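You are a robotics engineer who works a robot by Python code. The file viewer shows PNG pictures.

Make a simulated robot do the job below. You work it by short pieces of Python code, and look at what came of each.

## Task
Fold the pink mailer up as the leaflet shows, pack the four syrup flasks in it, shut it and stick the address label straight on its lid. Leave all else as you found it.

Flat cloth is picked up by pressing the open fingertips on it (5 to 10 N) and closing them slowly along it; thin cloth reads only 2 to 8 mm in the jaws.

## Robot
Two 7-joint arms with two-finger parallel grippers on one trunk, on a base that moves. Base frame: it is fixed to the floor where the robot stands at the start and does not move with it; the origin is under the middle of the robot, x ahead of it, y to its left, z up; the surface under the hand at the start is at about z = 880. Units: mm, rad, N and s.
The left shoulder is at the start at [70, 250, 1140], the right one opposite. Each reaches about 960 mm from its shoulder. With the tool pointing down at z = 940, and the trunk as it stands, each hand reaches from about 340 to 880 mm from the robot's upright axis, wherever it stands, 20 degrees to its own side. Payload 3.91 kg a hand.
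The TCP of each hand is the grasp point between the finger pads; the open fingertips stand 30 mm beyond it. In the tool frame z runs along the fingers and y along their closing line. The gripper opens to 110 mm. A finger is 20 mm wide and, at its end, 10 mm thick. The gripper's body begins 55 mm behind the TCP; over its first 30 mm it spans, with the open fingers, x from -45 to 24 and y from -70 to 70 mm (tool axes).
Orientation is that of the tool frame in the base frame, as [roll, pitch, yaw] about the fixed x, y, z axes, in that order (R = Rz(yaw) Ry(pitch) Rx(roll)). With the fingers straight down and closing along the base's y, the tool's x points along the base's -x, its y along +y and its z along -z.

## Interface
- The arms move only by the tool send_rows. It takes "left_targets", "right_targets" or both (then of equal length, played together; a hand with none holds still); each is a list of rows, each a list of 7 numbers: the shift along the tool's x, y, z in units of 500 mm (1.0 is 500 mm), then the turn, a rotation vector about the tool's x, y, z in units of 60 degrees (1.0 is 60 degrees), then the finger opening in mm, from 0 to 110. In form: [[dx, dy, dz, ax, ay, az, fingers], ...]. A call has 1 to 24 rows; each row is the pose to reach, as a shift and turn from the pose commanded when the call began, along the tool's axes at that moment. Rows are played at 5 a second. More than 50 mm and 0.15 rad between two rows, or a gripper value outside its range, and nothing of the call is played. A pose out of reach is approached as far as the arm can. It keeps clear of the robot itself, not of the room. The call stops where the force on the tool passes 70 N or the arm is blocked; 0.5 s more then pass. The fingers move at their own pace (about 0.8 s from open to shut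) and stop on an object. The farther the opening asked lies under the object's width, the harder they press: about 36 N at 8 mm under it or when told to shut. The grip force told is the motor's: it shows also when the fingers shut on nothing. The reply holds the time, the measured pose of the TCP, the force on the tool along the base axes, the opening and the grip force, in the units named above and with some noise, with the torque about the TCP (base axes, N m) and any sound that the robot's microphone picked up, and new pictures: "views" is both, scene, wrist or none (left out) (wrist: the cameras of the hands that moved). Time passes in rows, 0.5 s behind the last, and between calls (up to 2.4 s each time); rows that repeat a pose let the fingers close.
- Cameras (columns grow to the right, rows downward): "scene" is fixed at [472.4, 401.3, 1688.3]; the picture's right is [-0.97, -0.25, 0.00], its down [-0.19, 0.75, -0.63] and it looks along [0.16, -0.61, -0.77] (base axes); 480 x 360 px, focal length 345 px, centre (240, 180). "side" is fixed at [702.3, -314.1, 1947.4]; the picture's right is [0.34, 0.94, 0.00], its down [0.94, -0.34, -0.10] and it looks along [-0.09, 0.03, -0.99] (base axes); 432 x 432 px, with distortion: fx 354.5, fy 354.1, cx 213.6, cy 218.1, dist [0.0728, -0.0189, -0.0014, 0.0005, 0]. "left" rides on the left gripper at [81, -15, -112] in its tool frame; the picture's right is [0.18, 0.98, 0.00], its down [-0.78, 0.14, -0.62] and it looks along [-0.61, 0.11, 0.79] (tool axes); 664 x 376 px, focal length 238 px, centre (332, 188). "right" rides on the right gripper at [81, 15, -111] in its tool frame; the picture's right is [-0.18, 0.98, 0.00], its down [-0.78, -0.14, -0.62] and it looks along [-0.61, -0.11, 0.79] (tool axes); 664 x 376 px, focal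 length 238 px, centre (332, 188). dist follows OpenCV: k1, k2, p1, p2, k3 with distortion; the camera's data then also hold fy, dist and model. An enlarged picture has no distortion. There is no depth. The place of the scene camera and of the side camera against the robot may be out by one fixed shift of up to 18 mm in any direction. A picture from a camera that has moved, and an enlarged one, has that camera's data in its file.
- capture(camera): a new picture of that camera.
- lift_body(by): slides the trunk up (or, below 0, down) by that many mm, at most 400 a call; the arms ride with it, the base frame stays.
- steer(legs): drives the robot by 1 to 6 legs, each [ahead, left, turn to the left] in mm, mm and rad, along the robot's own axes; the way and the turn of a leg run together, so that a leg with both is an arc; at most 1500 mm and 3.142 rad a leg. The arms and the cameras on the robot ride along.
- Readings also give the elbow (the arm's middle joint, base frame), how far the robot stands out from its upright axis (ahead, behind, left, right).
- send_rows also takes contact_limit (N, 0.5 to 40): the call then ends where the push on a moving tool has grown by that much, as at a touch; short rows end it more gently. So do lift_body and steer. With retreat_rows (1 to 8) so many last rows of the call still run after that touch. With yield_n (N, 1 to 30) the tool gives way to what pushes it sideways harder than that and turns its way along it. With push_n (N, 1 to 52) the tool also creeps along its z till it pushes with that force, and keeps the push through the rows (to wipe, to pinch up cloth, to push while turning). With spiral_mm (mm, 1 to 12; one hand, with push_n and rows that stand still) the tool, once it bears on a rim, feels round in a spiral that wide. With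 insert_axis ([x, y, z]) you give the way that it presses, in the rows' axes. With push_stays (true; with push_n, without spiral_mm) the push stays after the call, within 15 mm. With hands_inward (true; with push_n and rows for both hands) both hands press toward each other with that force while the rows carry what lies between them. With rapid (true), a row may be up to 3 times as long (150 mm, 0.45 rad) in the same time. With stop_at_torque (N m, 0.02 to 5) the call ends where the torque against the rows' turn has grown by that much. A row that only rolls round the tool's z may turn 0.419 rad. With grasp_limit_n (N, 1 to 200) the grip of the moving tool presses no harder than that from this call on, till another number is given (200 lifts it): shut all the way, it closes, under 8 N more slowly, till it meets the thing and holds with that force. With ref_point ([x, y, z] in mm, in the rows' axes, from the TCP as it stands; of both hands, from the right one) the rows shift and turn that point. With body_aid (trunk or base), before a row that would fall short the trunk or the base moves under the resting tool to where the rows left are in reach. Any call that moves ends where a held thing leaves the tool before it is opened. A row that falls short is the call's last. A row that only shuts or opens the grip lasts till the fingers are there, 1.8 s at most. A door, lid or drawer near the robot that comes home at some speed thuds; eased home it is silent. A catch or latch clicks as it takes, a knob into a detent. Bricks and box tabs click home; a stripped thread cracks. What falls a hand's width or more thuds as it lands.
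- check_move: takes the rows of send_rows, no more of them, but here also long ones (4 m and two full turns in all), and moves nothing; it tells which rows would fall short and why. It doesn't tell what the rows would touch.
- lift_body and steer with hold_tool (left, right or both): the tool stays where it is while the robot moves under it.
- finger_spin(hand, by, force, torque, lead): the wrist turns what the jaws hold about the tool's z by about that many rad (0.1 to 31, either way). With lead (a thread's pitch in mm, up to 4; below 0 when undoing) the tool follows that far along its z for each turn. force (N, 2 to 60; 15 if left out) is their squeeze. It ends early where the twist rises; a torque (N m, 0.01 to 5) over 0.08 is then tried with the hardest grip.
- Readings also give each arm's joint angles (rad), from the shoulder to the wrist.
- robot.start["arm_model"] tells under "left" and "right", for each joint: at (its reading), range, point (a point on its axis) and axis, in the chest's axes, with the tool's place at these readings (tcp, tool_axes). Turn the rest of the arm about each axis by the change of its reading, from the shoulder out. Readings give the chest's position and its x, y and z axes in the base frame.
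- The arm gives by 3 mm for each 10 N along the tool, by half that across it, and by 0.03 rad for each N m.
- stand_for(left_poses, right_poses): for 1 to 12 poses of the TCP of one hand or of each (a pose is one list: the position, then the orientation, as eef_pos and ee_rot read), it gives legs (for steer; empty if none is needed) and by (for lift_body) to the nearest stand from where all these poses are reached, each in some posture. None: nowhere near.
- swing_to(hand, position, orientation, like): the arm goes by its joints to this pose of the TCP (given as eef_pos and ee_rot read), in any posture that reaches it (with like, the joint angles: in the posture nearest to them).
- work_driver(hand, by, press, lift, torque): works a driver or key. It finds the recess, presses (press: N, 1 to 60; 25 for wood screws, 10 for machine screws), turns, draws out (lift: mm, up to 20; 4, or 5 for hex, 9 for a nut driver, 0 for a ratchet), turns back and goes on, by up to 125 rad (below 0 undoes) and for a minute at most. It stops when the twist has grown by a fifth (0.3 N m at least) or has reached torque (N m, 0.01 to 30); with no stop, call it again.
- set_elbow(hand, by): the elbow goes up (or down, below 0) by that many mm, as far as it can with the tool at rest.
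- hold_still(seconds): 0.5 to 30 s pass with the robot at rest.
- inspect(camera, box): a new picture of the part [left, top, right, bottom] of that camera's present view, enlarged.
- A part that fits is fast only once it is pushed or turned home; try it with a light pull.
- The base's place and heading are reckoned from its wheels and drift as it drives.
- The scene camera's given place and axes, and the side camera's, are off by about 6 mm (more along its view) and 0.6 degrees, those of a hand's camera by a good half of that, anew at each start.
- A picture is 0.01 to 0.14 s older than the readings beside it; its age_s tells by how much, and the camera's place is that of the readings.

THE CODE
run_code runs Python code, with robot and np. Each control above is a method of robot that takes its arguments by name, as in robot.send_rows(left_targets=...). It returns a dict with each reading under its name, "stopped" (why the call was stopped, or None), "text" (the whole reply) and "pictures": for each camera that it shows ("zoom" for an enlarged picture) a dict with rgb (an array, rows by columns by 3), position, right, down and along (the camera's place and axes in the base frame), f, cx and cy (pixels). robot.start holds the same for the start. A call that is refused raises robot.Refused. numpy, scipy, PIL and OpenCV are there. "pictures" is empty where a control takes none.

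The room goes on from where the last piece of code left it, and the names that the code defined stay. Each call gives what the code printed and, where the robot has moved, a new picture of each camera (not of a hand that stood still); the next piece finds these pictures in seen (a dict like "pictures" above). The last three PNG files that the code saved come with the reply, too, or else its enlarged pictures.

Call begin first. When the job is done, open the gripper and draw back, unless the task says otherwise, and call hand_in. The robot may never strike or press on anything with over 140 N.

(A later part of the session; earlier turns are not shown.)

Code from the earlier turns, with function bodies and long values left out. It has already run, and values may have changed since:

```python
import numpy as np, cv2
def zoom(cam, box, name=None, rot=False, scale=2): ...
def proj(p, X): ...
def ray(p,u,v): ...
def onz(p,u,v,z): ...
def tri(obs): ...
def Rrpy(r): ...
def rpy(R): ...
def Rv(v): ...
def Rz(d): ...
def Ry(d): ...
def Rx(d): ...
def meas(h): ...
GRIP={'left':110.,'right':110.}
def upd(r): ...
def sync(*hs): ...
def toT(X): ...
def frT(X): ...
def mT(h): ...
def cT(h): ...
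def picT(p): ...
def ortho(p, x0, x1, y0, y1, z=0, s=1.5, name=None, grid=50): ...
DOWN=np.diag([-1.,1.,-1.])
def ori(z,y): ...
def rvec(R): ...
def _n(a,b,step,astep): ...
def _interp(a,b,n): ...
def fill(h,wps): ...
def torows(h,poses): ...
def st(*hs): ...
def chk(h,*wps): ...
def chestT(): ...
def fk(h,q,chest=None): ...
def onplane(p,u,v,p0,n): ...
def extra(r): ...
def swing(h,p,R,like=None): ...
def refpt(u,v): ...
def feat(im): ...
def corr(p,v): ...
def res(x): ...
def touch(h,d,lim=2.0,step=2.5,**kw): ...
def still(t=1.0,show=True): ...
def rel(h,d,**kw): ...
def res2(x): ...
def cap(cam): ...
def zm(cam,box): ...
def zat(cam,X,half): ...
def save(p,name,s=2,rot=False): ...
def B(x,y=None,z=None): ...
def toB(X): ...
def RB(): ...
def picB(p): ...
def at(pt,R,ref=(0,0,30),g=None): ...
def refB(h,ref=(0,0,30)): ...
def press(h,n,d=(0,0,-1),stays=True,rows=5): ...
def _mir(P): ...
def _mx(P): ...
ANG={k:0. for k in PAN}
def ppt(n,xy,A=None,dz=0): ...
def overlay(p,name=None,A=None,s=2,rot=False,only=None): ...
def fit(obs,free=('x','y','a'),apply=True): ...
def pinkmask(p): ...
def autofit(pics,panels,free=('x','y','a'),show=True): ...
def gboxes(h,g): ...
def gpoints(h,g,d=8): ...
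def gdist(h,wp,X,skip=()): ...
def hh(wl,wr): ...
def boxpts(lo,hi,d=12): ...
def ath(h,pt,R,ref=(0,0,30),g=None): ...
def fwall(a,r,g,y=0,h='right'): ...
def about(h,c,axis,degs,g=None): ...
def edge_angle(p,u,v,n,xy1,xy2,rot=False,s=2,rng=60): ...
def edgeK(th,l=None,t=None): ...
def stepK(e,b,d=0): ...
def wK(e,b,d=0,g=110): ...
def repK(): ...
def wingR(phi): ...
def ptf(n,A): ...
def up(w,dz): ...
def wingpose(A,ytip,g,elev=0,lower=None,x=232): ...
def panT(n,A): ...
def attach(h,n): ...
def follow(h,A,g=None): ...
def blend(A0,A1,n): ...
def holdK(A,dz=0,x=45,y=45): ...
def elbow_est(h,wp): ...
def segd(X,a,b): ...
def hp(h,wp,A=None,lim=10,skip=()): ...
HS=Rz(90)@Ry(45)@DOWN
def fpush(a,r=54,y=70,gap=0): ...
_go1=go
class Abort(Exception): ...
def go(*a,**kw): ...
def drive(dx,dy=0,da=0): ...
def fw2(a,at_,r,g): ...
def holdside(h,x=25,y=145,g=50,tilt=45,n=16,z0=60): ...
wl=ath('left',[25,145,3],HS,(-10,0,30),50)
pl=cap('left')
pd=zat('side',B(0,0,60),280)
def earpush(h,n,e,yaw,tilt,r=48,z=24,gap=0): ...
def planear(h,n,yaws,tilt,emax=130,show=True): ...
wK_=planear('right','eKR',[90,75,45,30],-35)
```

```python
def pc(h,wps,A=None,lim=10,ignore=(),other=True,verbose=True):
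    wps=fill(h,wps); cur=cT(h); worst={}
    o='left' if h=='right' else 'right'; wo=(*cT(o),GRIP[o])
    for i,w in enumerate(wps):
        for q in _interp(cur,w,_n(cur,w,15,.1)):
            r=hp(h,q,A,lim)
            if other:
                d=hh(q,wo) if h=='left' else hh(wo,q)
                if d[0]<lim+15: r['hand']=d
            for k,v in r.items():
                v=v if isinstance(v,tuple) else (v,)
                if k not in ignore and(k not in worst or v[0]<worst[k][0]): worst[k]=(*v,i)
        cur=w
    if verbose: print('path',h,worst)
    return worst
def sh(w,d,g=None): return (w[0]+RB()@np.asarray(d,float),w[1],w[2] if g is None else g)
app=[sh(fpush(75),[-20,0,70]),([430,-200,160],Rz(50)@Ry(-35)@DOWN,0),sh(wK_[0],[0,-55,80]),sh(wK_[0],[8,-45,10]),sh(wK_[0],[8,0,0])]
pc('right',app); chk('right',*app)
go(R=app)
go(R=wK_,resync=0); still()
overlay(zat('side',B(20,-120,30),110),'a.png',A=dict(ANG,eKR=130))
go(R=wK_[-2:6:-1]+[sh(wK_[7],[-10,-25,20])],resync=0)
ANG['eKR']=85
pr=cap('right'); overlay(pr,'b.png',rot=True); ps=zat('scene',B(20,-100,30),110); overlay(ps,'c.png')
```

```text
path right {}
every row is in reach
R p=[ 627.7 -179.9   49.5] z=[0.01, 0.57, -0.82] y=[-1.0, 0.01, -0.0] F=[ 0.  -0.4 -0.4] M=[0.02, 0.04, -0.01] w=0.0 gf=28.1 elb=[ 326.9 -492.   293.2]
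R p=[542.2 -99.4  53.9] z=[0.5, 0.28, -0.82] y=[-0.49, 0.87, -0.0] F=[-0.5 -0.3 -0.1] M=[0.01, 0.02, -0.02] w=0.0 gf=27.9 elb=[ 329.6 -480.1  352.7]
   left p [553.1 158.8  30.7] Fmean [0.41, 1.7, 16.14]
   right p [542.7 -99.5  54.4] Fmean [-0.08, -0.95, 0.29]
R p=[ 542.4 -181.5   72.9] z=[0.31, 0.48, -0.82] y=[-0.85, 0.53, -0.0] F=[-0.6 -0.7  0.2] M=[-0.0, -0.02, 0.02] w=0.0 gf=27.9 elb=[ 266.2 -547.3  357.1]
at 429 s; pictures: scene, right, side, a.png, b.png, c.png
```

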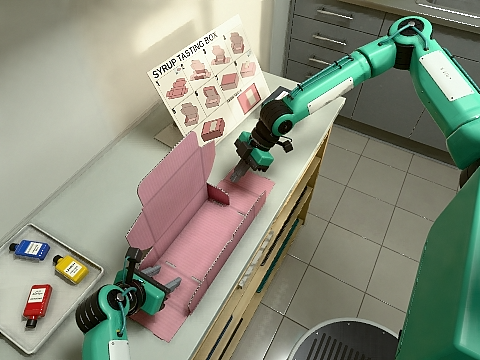

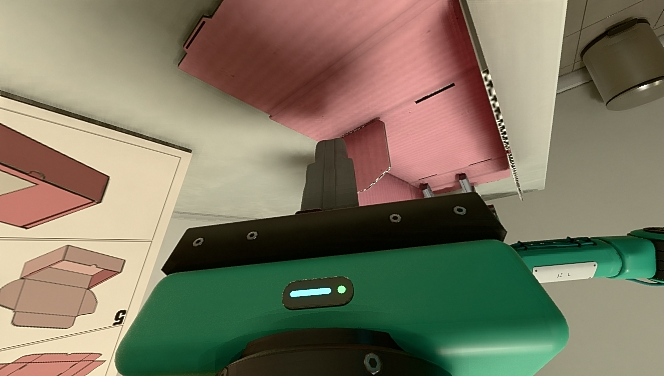

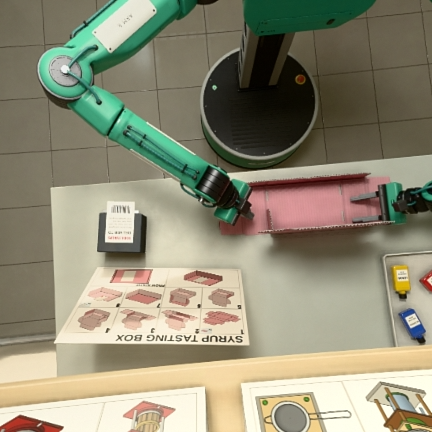

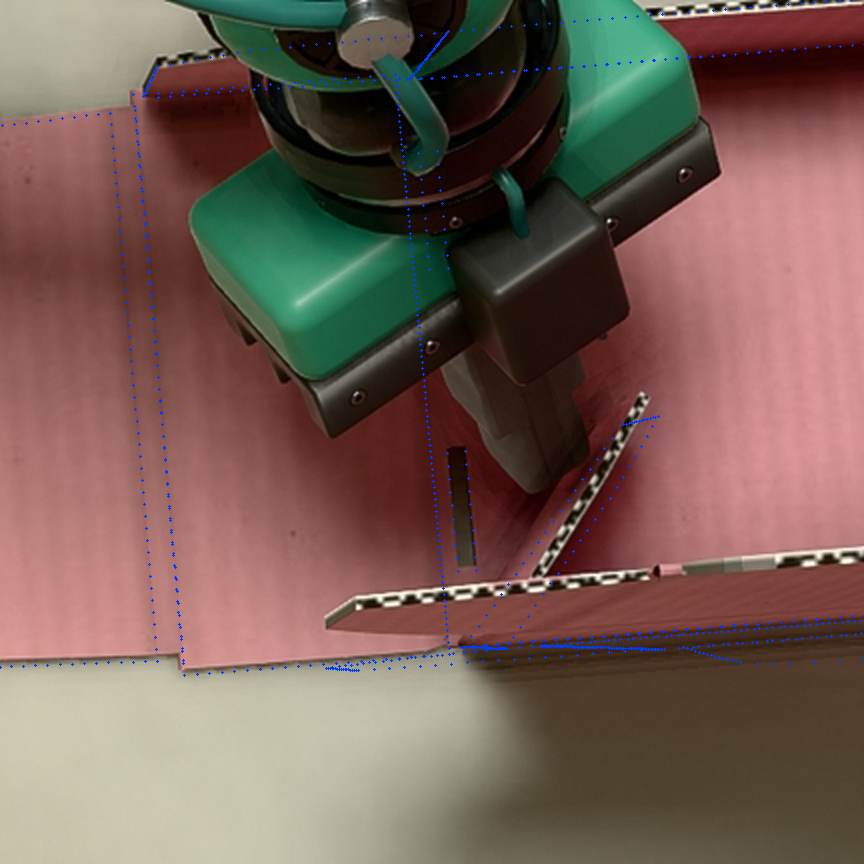

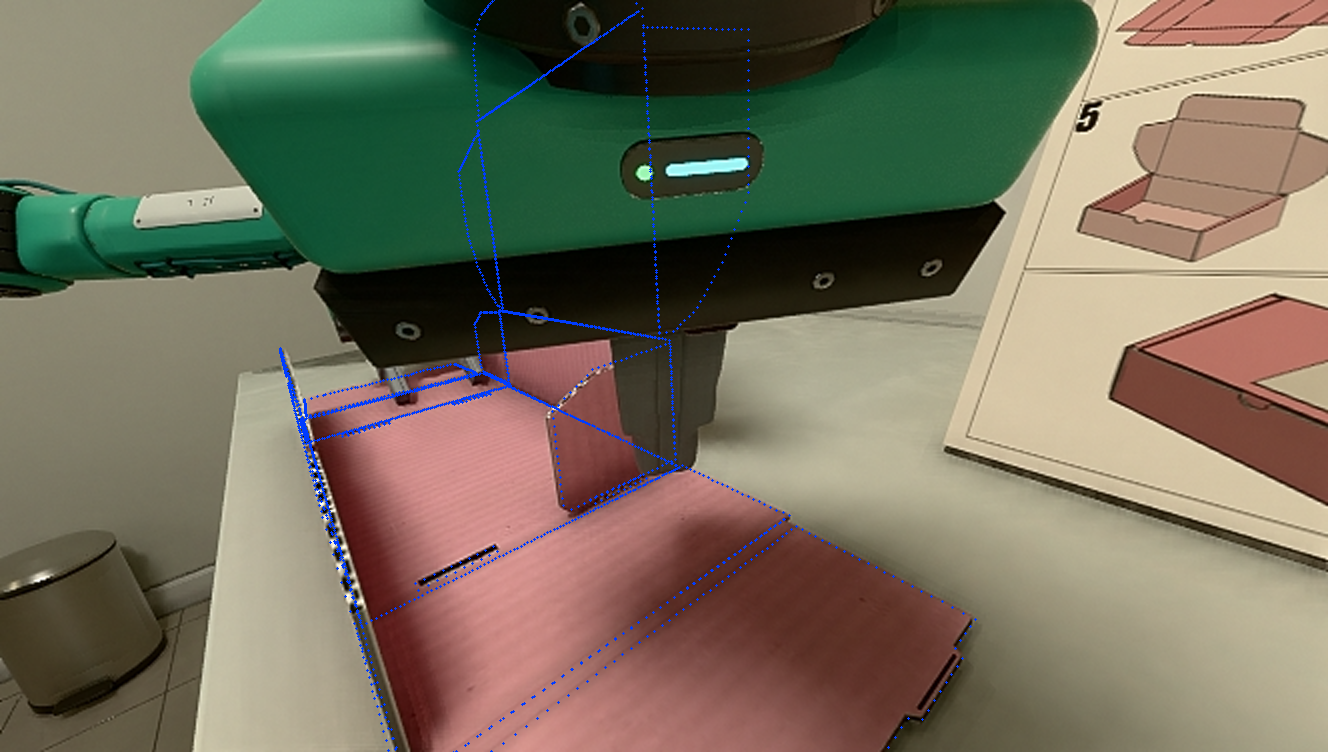

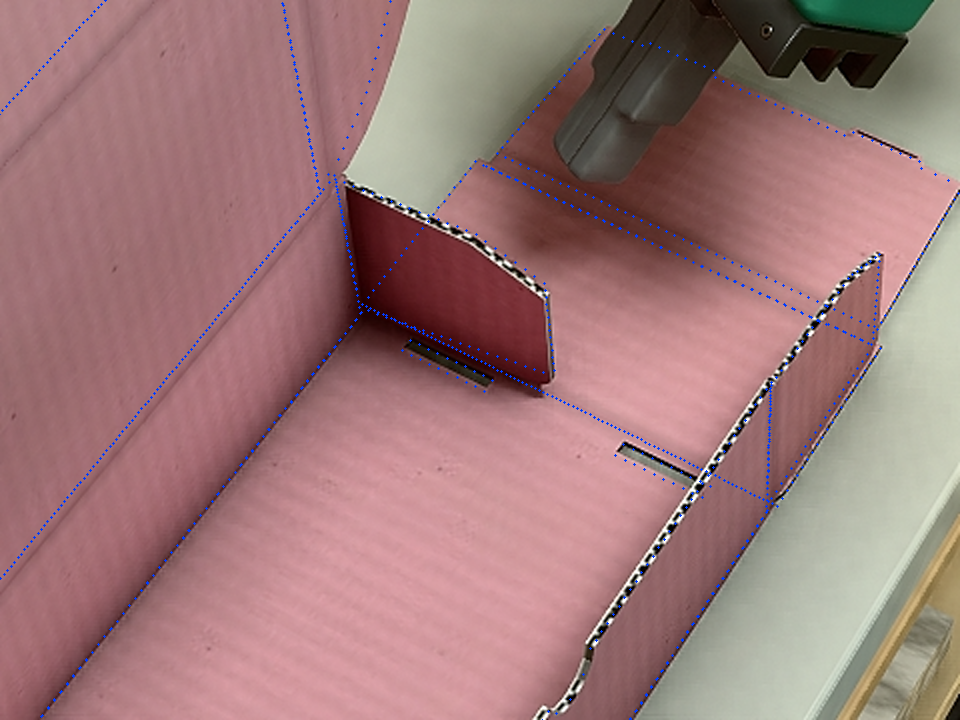

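```python
ANG['K']=90
wF_=planear('right','eFR',[30,45,60,60],-20,emax=131,show=False)
app=[(cT('right')[0]+[0,-20,70],),sh(wF_[0],[-12,0,90]),sh(wF_[0],[-10,0,0])]
pc('right',app); chk('right',*app,*wF_)
go(R=app)
go(R=wF_,resync=0); still()
go(R=wF_[-2:6:-1]+[sh(wF_[7],[0,-25,20])],resync=0)
go(R=([500,-260,170],Rz(90)@Ry(-20)@DOWN,0))
ANG['eFR']=85
pr=cap('right'); overlay(pr,'b.png',rot=True); ps=zat('scene',B(0,-100,30),110); overlay(ps,'c.png')
```

```text
path right {}
every row is in reach
R p=[ 419.2 -165.7   54.9] z=[0.3, 0.17, -0.94] y=[-0.49, 0.87, -0.0] F=[-0.  -0.2  1.5] M=[-0.03, -0.01, 0.0] w=0.0 gf=28.7 elb=[ 279.8 -524.3  385.1]
R p=[ 493.6 -100.8   52.9] z=[0.18, 0.3, -0.94] y=[-0.86, 0.51, -0.0] F=[ 0.  -1.3  0.1] M=[-0.01, 0.03, 0.01] w=0.0 gf=27.9 elb=[ 329.2 -472.6  383.3]
   left p [553.  158.6  30.7] Fmean [-0.09, 1.43, 15.83]
   right p [ 493.5 -100.8   52.9] Fmean [0.43, -1.05, 0.51]
R p=[ 487.4 -174.8   74.8] z=[0.21, 0.28, -0.94] y=[-0.8, 0.6, 0.0] F=[0.3 0.7 0.5] M=[-0.01, -0.03, 0.03] w=0.0 gf=27.6 elb=[ 277.6 -532.   387. ]
R p=[ 498.8 -261.   170.6] z=[0.0, 0.35, -0.94] y=[-1.0, -0.0, -0.0] F=[-0.7  0.6 -0.1] M=[0.0, 0.02, 0.01] w=0.0 gf=27.9 elb=[ 223.7 -574.5  388.7]
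at 440 s; pictures: scene, right, side, b.png, c.png
```

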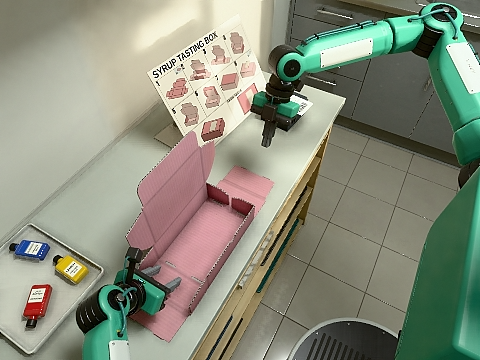

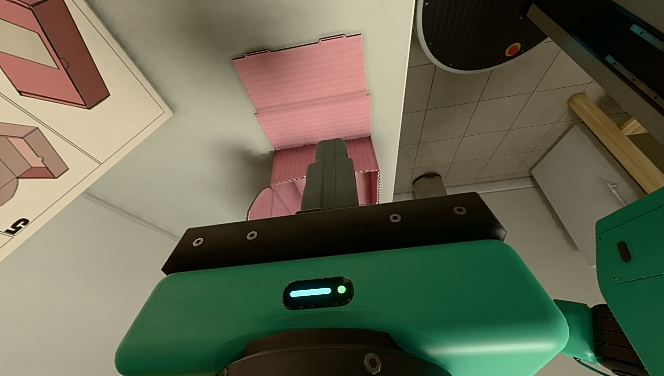

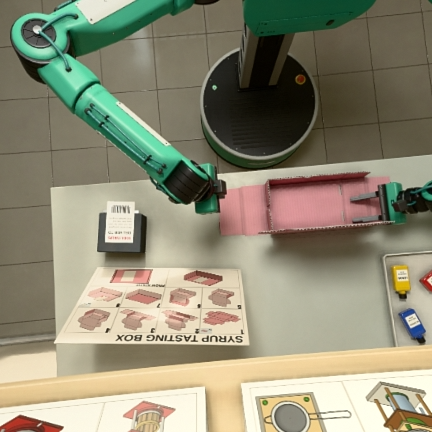

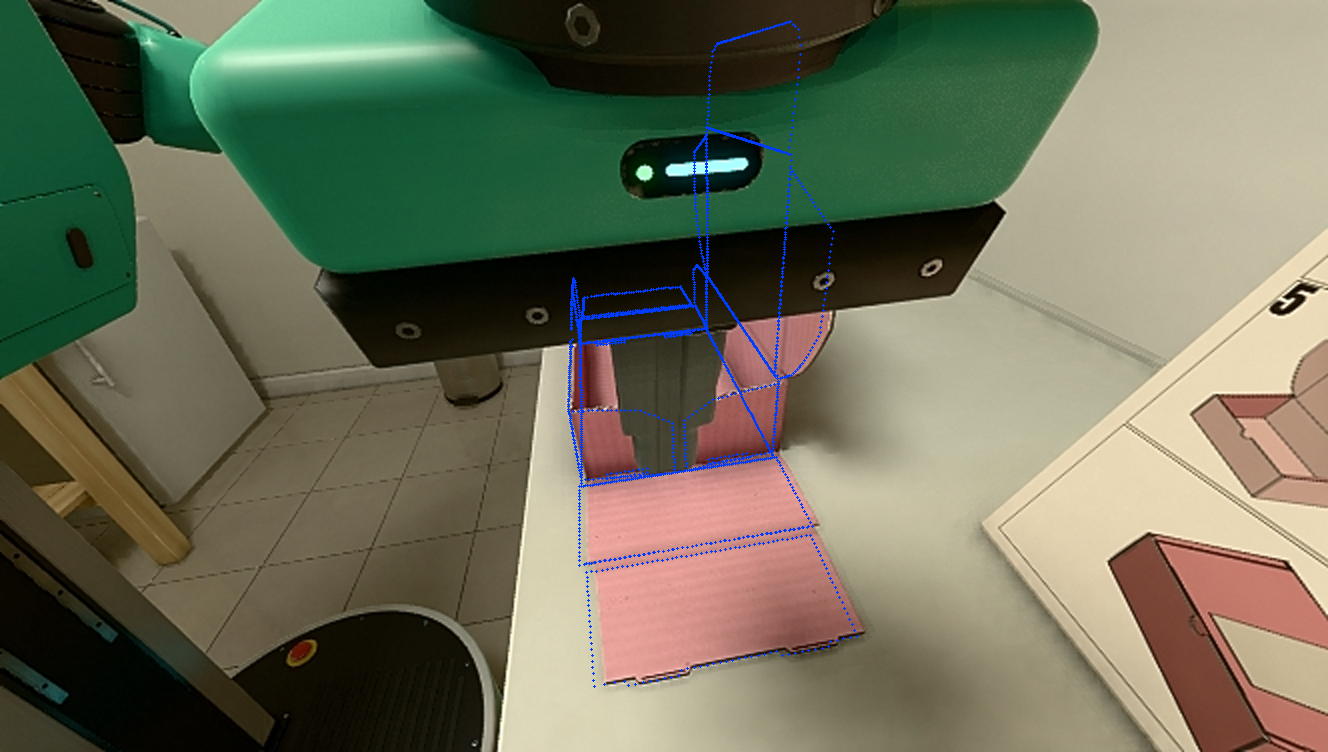

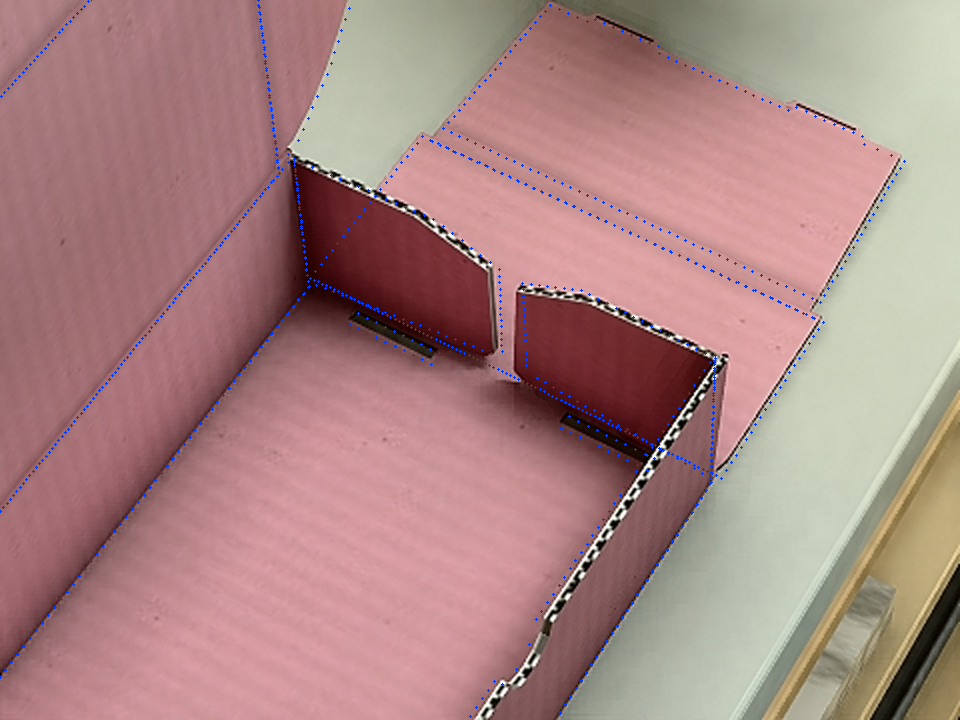

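```python
def holdR(x=0,y=-165,g=70,tilt=28,n=16):
    R=Rz(90)@Ry(-tilt)@DOWN; w=[ath('right',[x,y-30,70],R,(10,0,30),g),ath('right',[x,y,12],R,(10,0,30),g)]
    pc('right',w,ignore=('oR','sR','iR','table'))
    go(R=w,quiet=True); touch('right',[0,0,-16],quiet=True); print('holder at',refB('right',(10,0,30))); press('right',n,rows=4)
def liftoff(h,d=(0,0,25)):
    sync(h); rel(h,d,resync=0,quiet=True,step=8)
liftoff('left',(0,10,30))
go(L=([530,260,150],Rz(90)@Ry(50)@DOWN,0))
pd=zat('side',B(0,0,30),280); ps=zat('scene',B(0,0,50),250)
autofit([pd,ps],['base','iL','iR'],free=('x','y','a'))
holdR()
def planear(h,n,yaws,tilts,emax=130,show=True):
    out=[]
    for e in np.linspace(0,emax,14):
        w,A=earpush(h,n,e,np.interp(e,[0,45,90,130],yaws),np.interp(e,[0,45,90,130],tilts)); out.append(w)
        if show: print(round(e),toB(w[0]+w[1][:,2]*30),{k:v for k,v in hp(h,w,A,lim=12).items() if k!=n})
    return out
wK_=planear('left','eKL',[90,105,135,150],[50,48,42,40],emax=131)
chk('left',up(wK_[0],100),*wK_)
ANG['eKL']=87
wF_=planear('left','eFL',[110,110,110,110],[20,20,20,20],emax=130)
ANG['eKL']=0
chk('left',up(wF_[0],100),*wF_)
```

```text
! short left 9.4 0.01
L p=[530.8 261.1 140.7] z=[-0.0, -0.76, -0.65] y=[-1.0, 0.0, -0.0] F=[0.  0.2 0.1] M=[-0.01, -0.01, 0.0] w=0.0 gf=27.4 elb=[206.3 583.5 219.7]
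{'x': 527.25, 'y': -0.06, 'a': -0.39} inliers 0.54
path right {}
   > stopped in row 6 (right hand): the force on the tool changed by as much as was asked; the commanded pose now lies on the row's line, as far along as the tool got
holder at [   1.6 -165.1    2.7]
R p=[ 527.6 -170.6   33.4] z=[0.01, 0.47, -0.88] y=[-1.0, 0.01, -0.0] F=[-2.9 -1.2 16.4] M=[0.06, 0.17, -0.04] w=69.9 gf=0.6 elb=[ 293.9 -527.5  321.6]
0 [ 89.8 161.   26.4] {}
10 [ 79.4 162.7  26.4] {}
20 [ 69.7 162.5  26.4] {}
30 [ 61.5 161.1  26.4] {}
40 [ 53.5 158.3  26.4] {}
50 [ 46.  154.1  26.4] {}
60 [ 39.3 148.6  26.4] {}
71 [ 33.6 142.   26.4] {'eFL': (11.6, 'rail')}
81 [ 29.2 134.5  26.4] {'eFL': (6.5, 'rail')}
91 [ 26.1 126.2  26.4] {'eFL': (6.9, 'rail')}
101 [ 24.6 117.4  26.4] {'F': (5.6, 'rail'), 'eFL': (6.0, 'nub')}
111 [ 24.7 108.3  26.4] {'F': (5.2, 'rail'), 'eFL': (4.1, 'nub')}
121 [26.6 99.2 26.4] {'F': (5.8, 'rail'), 'eFL': (4.1, 'nub')}
131 [30.2 90.6 26.4] {'F': (4.8, 'nub'), 'eFL': (5.8, 'nub')}
every row is in reach
0 [-88.  161.   26.6] {}
10 [-80.1 162.8  26.5] {}
20 [-71.7 163.3  26.4] {}
30 [-62.9 162.1  26.2] {}
40 [-54.2 159.1  26.1] {}
50 [-45.9 154.4  25.9] {}
60 [-38.5 147.8  25.8] {}
70 [-32.5 139.6  25.7] {}
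80 [-28.8 133.6  25.6] {}
90 [-25.9 126.8  25.6] {}
100 [-24.1 119.1  25.5] {}
110 [-23.6 110.8  25.5] {}
120 [-24.7 102.2  25.5] {}
130 [-27.5  93.6  25.6] {}
every row is in reach
at 448 s; pictures: scene, right, left, side, 575_zoom.png, 577_zoom.png
```

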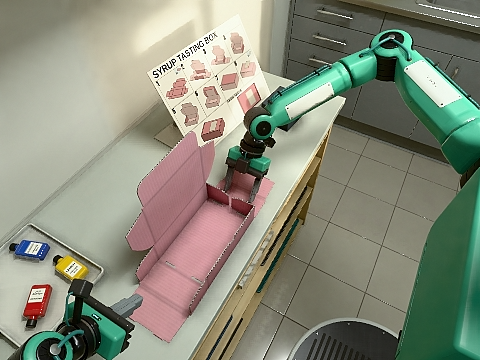

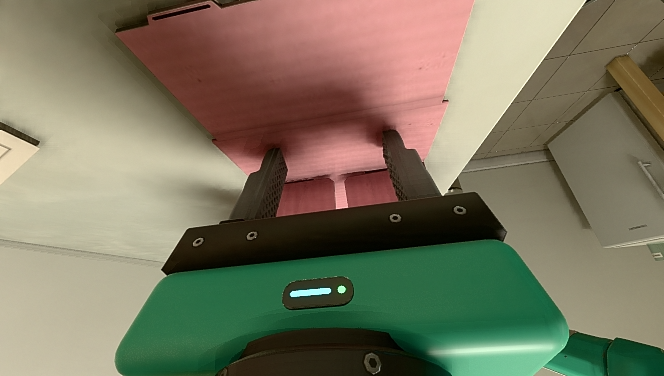

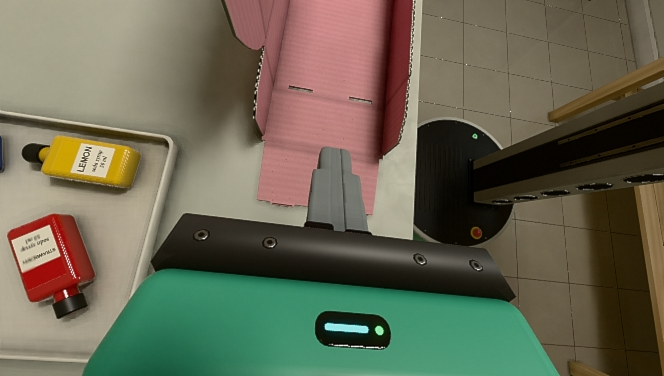

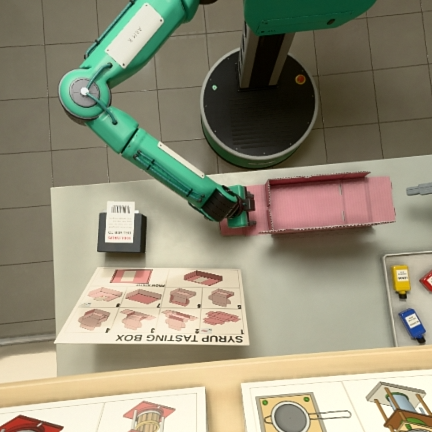

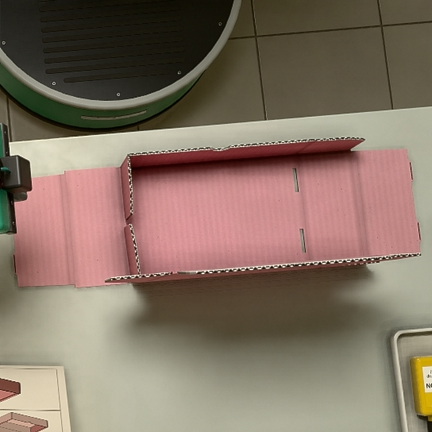

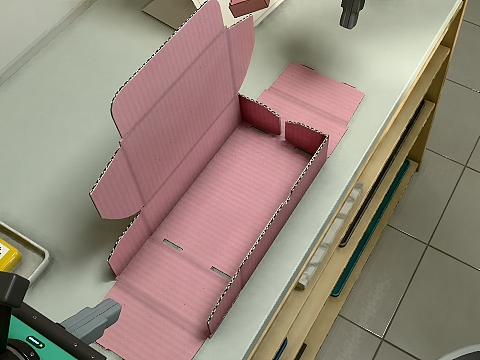

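```python
def liftoff(h,d=(0,0,30)):
    sync(h); p,R=cT(h)
    _go1(**{'L' if h=='left' else 'R':(p+np.asarray(d,float),R)},resync=0,quiet=True,step=8,hold=1); sync(h)
def planear(h,n,yaws,tilts,emax=130,show=True,z=24):
    out=[]
    for e in np.linspace(0,emax,14):
        w,A=earpush(h,n,e,np.interp(e,[0,45,90,130],yaws),np.interp(e,[0,45,90,130],tilts),z=z); out.append(w)
        c={k:v for k,v in hp(h,w,A,lim=12).items() if k!=n}
        if show and c: print(round(e),c)
    return out
wK_=planear('left','eKL',[90,105,135,150],[50,47,39,37],emax=131,z=30)
app=[sh(wK_[0],[8,70,70]),sh(wK_[0],[8,45,10]),sh(wK_[0],[8,0,0])]
pc('left',app); chk('left',*app,*wK_)
go(L=app)
go(L=wK_,resync=0); still()
go(L=wK_[-2:6:-1]+[sh(wK_[7],[-10,25,25])],resync=0)
go(L=([500,230,140],Rz(110)@Ry(30)@DOWN,0))
ANG['eKL']=87
pl=cap('left'); overlay(pl,'b.png',rot=True); ps=zat('side',B(0,100,30),110); overlay(ps,'c.png')
```

```text
121 {'eFL': (11.9, 'nub')}
path left {'eKL': (9.5, 'F+', 2)}
every row is in reach
L p=[626.3 183.2  52. ] z=[-0.0, -0.77, -0.64] y=[-1.0, 0.01, -0.0] F=[ 0.8  0.5 -0.2] M=[-0.02, -0.01, 0.03] w=0.0 gf=28.0 elb=[289.5 496.9 171.5]
L p=[541.5  97.9  55.1] z=[0.52, -0.3, -0.8] y=[-0.5, -0.87, 0.0] F=[-0.8 -0.  -0.1] M=[-0.03, 0.02, -0.02] w=0.0 gf=27.4 elb=[298.3 498.3 188. ]
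   left p [541.6  97.9  55.1] Fmean [-0.44, 0.19, 0.56]
   right p [ 527.8 -170.3   33.4] Fmean [-1.74, 0.61, 15.76]
L p=[539.8 182.8  79.7] z=[0.35, -0.57, -0.74] y=[-0.85, -0.52, -0.0] F=[ 0.2  0.3 -0.6] M=[-0.02, 0.0, -0.03] w=0.0 gf=28.0 elb=[229.3 570.3 218.9]
L p=[500.4 229.3 140.5] z=[0.17, -0.47, -0.87] y=[-0.94, -0.34, 0.0] F=[-0.4  0.1 -0.5] M=[0.03, 0.02, 0.03] w=0.0 gf=27.7 elb=[213.  586.3 259.8]
at 461 s; pictures: scene, left, side, b.png, c.png
```

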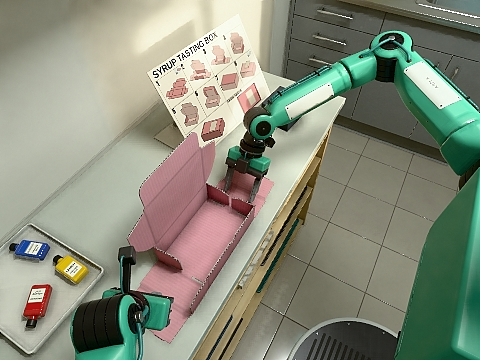

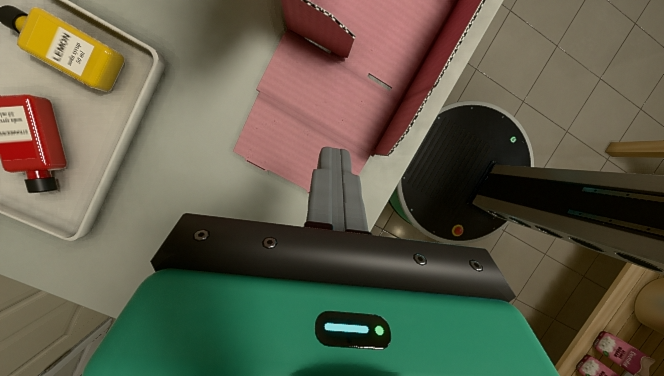

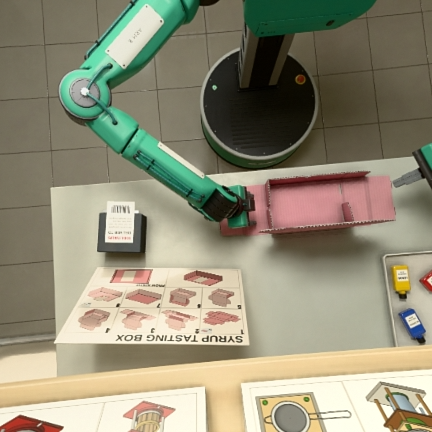

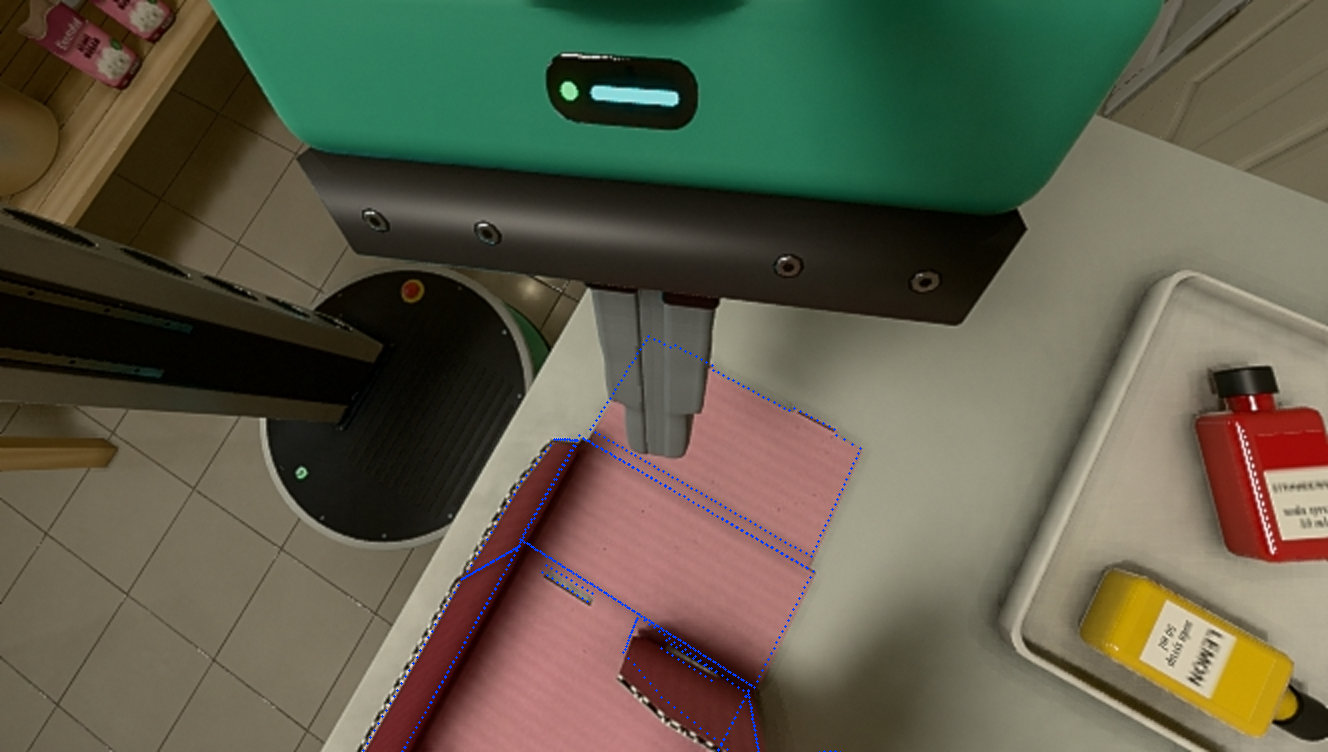

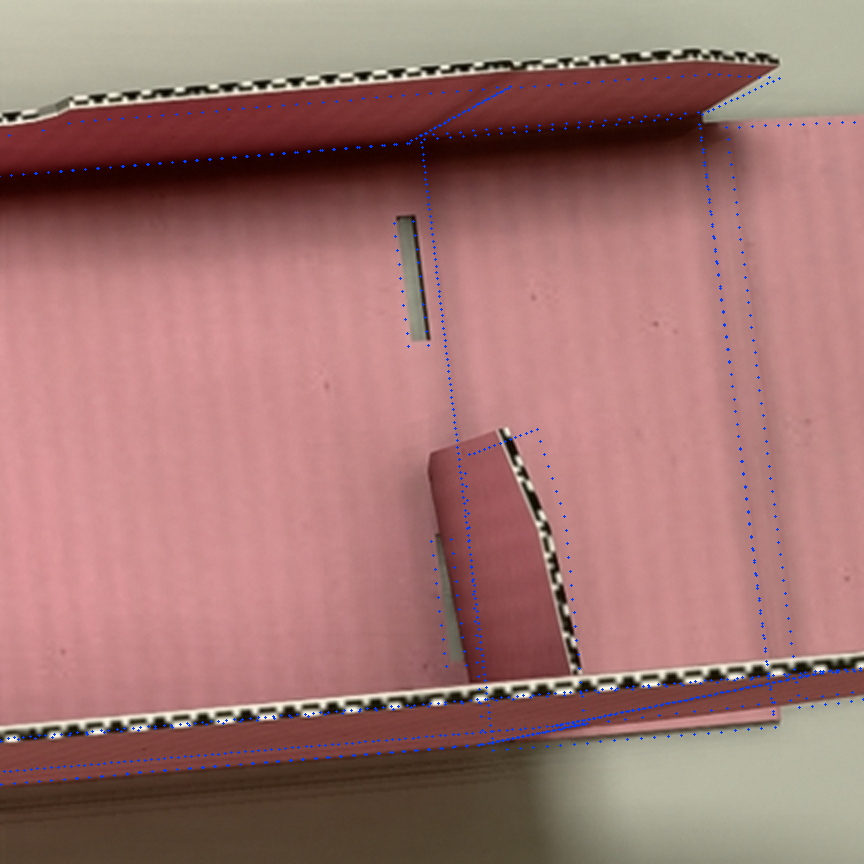

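```python
ANG['eKL']=94; ANG['F']=88.5
wF_=planear('left','eFL',[110,110,110,110],[20,20,20,20],emax=127)
app=[sh(wF_[0],[-12,0,90]),sh(wF_[0],[-10,0,0])]
pc('left',app); chk('left',*app,*wF_)
go(L=app)
go(L=wF_,resync=0); still()
go(L=wF_[-2:6:-1]+[sh(wF_[7],[0,25,25])],resync=0)
go(L=([500,200,160],Rz(90)@Ry(35)@DOWN,60))
ANG['eFL']=87
pl=cap('left'); overlay(pl,'b.png',rot=True); pd=zat('side',B(0,0,30),190); overlay(pd,'c.png'); overlay(zat('scene',B(0,0,80),220),'a.png')
```

```text
path left {}
every row is in reach
L p=[422.7 169.8  55.5] z=[0.11, -0.32, -0.94] y=[-0.94, -0.34, 0.0] F=[-0.  -0.6 -0.9] M=[-0.02, 0.01, -0.01] w=0.0 gf=27.4 elb=[242.8 566.  236.7]
L p=[495.9 105.4  56.3] z=[0.12, -0.32, -0.94] y=[-0.94, -0.34, -0.0] F=[1.  1.4 1.2] M=[-0.03, 0.0, -0.03] w=0.0 gf=27.3 elb=[309.3 497.4 233.3]
   left p [495.9 105.6  56.3] Fmean [0.83, 0.6, 0.56]
   right p [ 528.2 -170.3   33.4] Fmean [-0.14, 1.22, 16.24]
L p=[491.3 174.6  81. ] z=[0.12, -0.32, -0.94] y=[-0.94, -0.34, -0.0] F=[ 0.3  0.3 -0.2] M=[-0.02, 0.01, -0.02] w=0.0 gf=27.7 elb=[267.2 545.6 244.4]
L p=[501.5 201.5 160.9] z=[0.0, -0.57, -0.82] y=[-1.0, -0.0, -0.0] F=[-0.4  0.5 -1.1] M=[-0.02, 0.0, 0.03] w=60.0 gf=0.0 elb=[241.  567.9 255.2]
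at 470 s; pictures: scene, left, side, b.png, c.png, a.png
```

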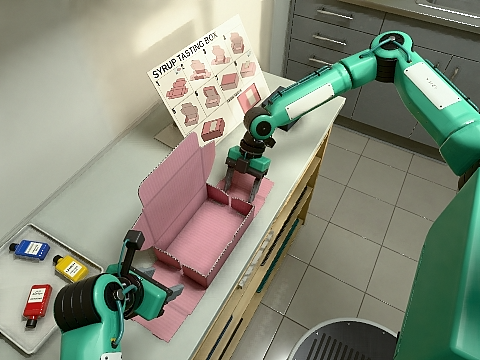

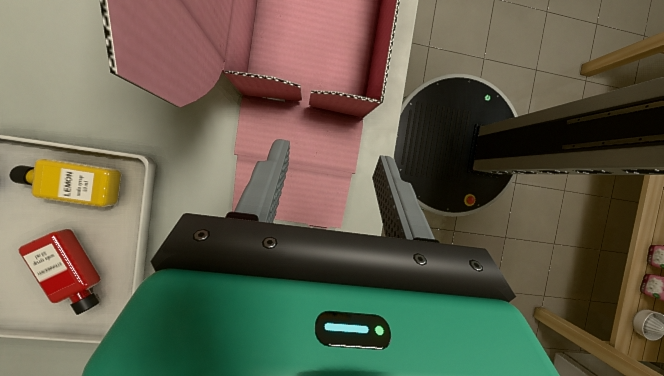

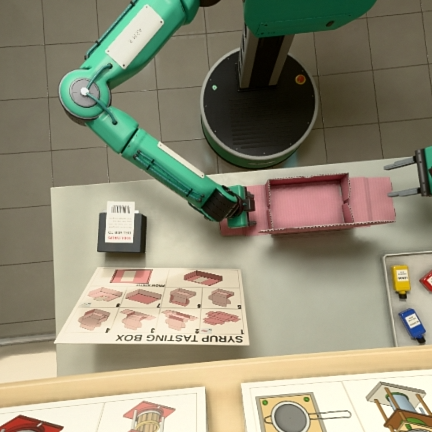

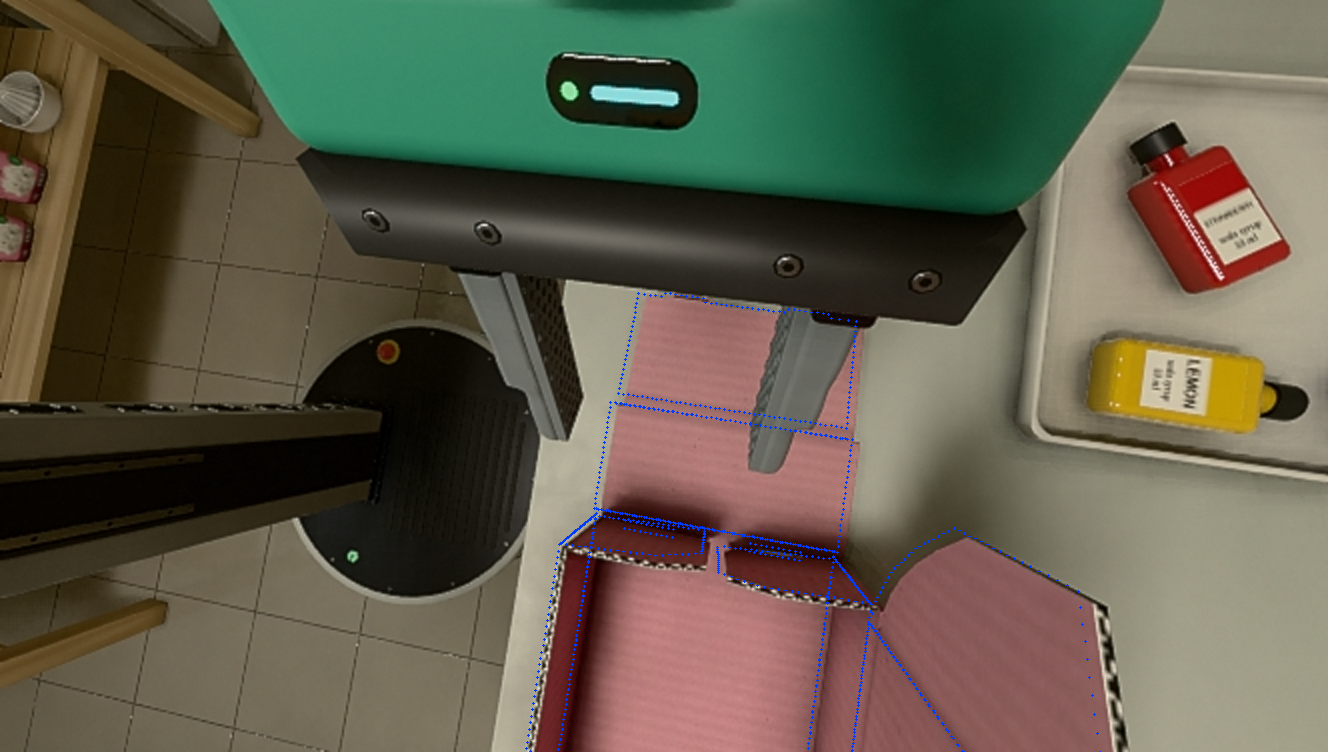

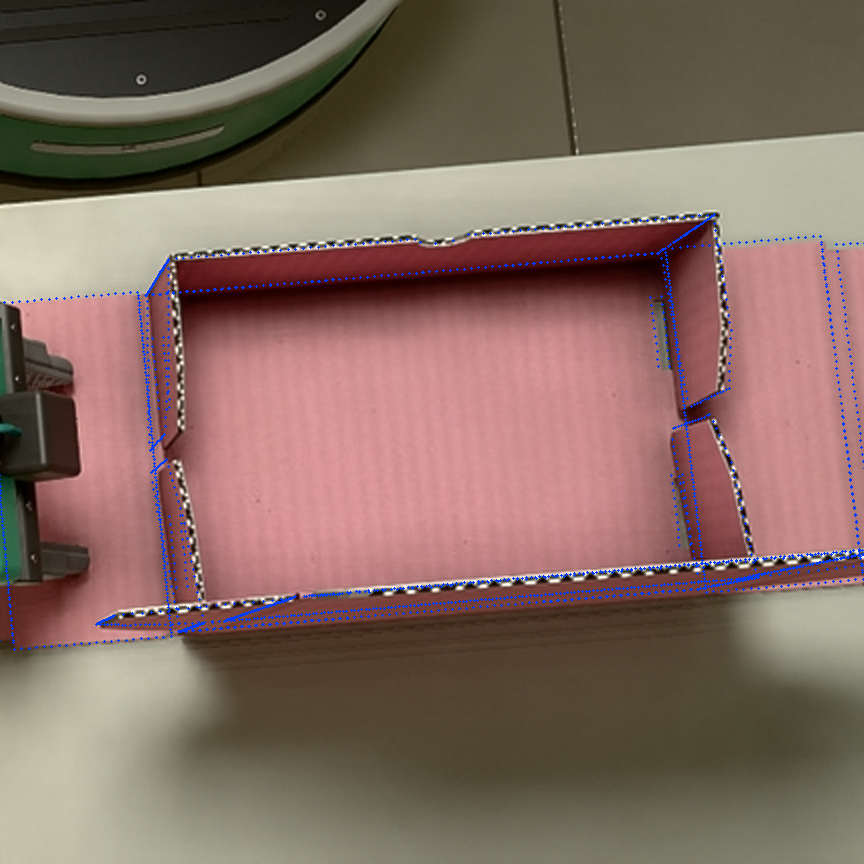

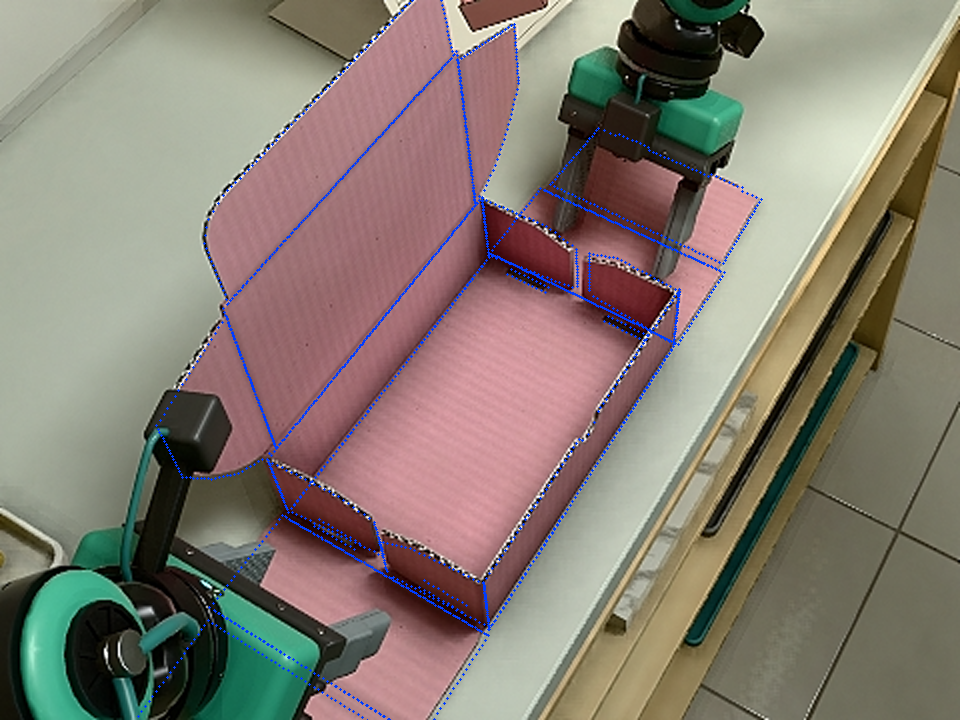

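```python
ANG.update(eKR=90,eFR=90,eFL=89,K=90.5)
Rn=Rz(90)@Ry(50)@DOWN
w0=ath('left',[52,125,165],Rn,g=0); w1=ath('left',[64+50,125,160],Rn,g=0)
pc('left',[sh(w0,[-20,50,0]),w0]); print(hp('left',w1,dict(ANG,K=72),lim=15))
go(L=[sh(w0,[-20,50,0]),w0],quiet=True)
go(L=w1,step=6,resync=0); still()
go(L=w0,step=6,resync=0)
pl=cap('left'); ps=zat('scene',B(70,0,150),200); pd=zat('side',B(70,0,150),220)
autofit([ps,pd],['wL','wR','tuck'],free=('K',))
overlay(pl,'b.png',rot=True); overlay(ps,'a.png')
```

```text
path left {'wL': (6.6, 'F-', 1)}
{'lid': (14.3, 'f-'), 'wL': (0.6, 'f-')}
L p=[642.1 144.8 179.2] z=[-0.0, -0.77, -0.64] y=[-1.0, 0.01, -0.0] F=[-0.9  0.3  0.2] M=[0.01, -0.02, -0.02] w=0.0 gf=24.8 elb=[325.2 478.3 235.8]
   left p [641.9 145.  179.1] Fmean [-0.09, -0.18, 0.23]
   right p [ 528.2 -170.3   33.4] Fmean [-0.34, 1.11, 16.42]
L p=[578.4 147.1 185.3] z=[-0.0, -0.77, -0.64] y=[-1.0, 0.0, -0.0] F=[ 0.5  0.8 -0.4] M=[0.0, 0.02, -0.02] w=0.0 gf=25.2 elb=[294.7 519.6 237.4]
{'K': 79.71} inliers 0.78
at 478 s; pictures: scene, left, side, b.png, a.png
```

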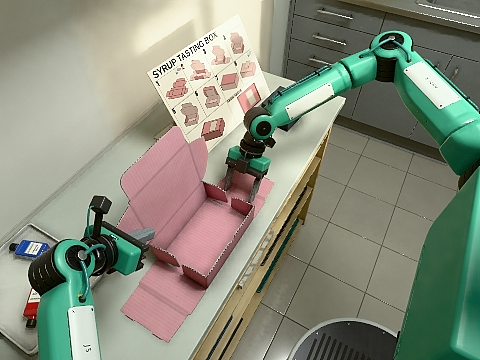

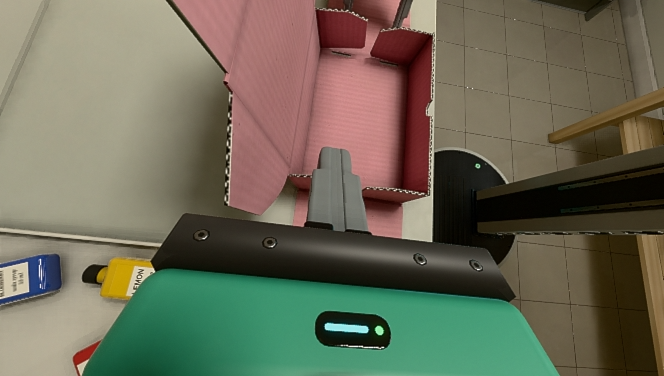

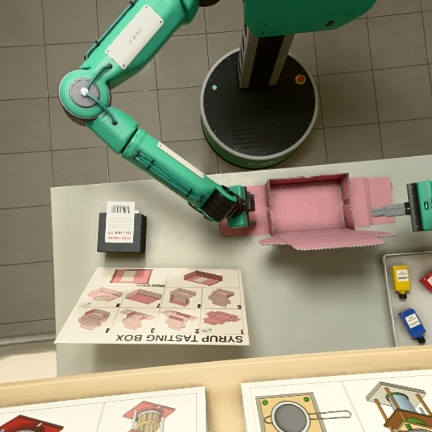

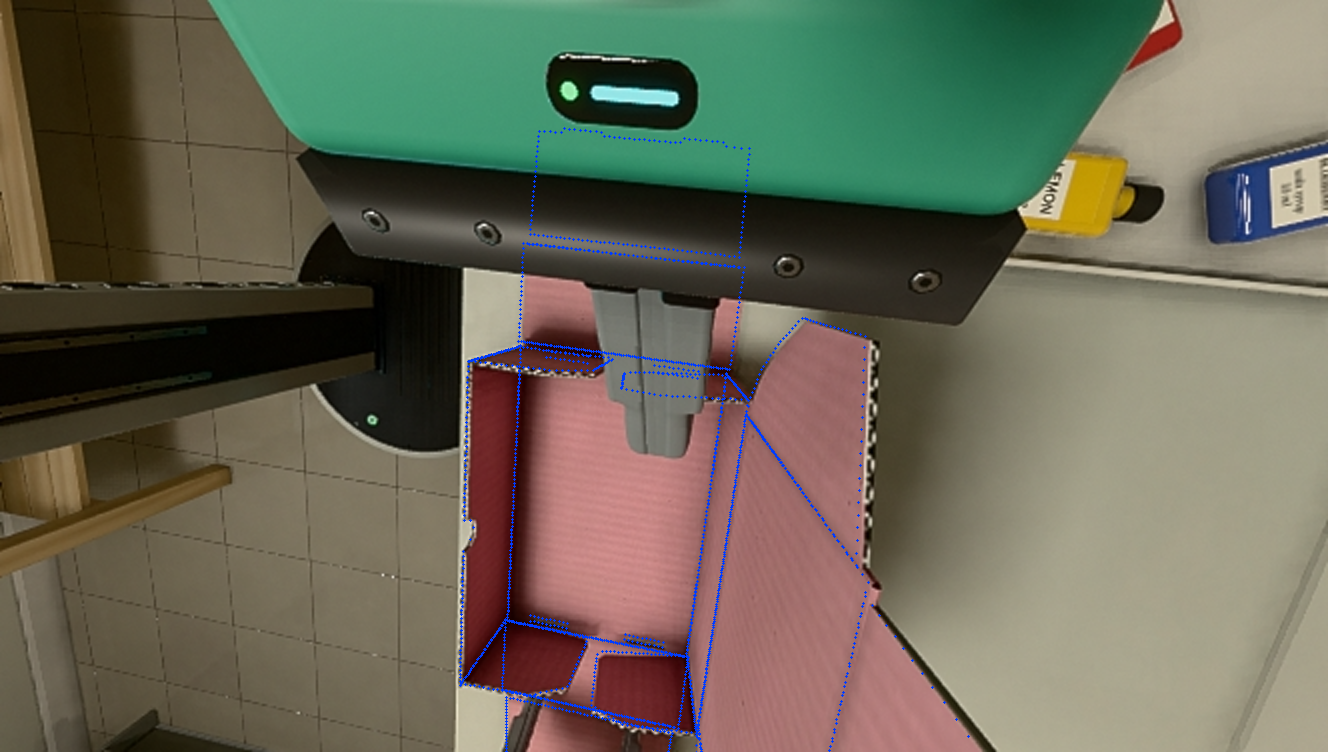

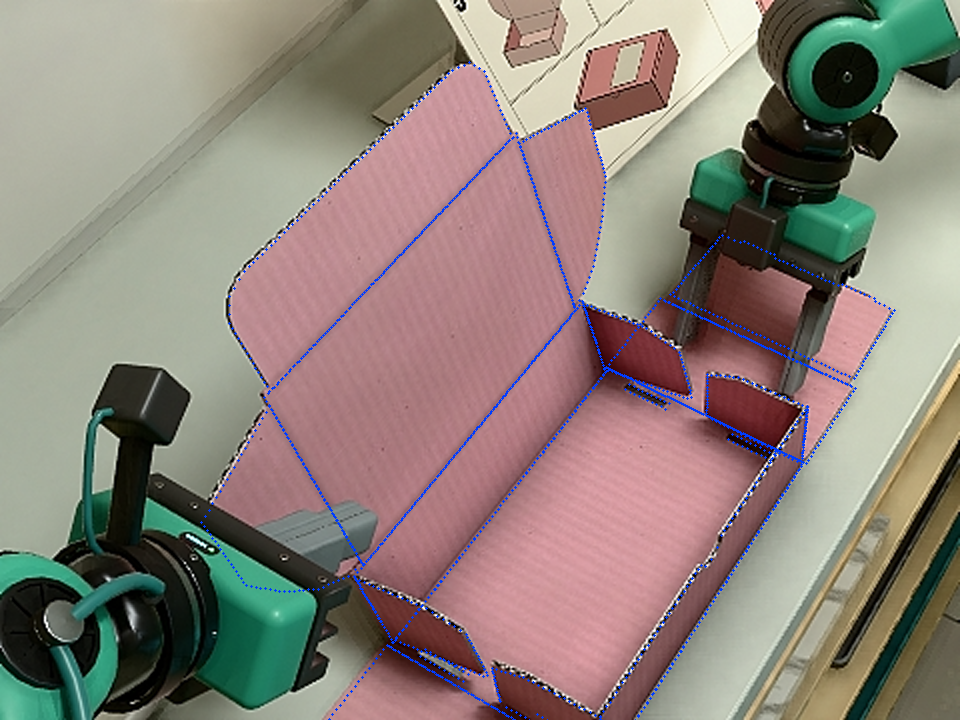

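```python
wb=ath('left',[135,130,160],Rn,g=0); wf=ath('left',[74.3+11+12,130,160],Rn,g=0)
wp=[sh(w0,[0,60,0]),sh(wb,[0,55,0]),wb]
pc('left',wp); go(L=wp,quiet=True)
go(L=wf,step=4,resync=0)
go(L=[sh(wf,[15,0,0]),sh(wf,[15,60,10])],step=8,resync=0)
ANG['K']=86
ps=zat('scene',B(70,0,150),200); pd=zat('side',B(70,0,150),220)
autofit([ps,pd],['wL','wR','tuck'],free=('K',))
overlay(ps,'a.png')
```

```text
path left {}
L p=[625.1 151.4 180.3] z=[-0.01, -0.76, -0.64] y=[-1.0, 0.01, 0.0] F=[0.1 0.  0.3] M=[-0.01, 0.03, -0.01] w=0.0 gf=24.3 elb=[315.6 490.5 235.6]
L p=[641.8 213.4 190.9] z=[-0.01, -0.76, -0.64] y=[-1.0, 0.01, -0.0] F=[ 0.3  0.1 -0.6] M=[-0.01, 0.03, 0.02] w=0.0 gf=24.5 elb=[306.7 501.9 243.1]
{'K': 88.78} inliers 0.84
at 485 s; pictures: scene, left, side, a.png
```

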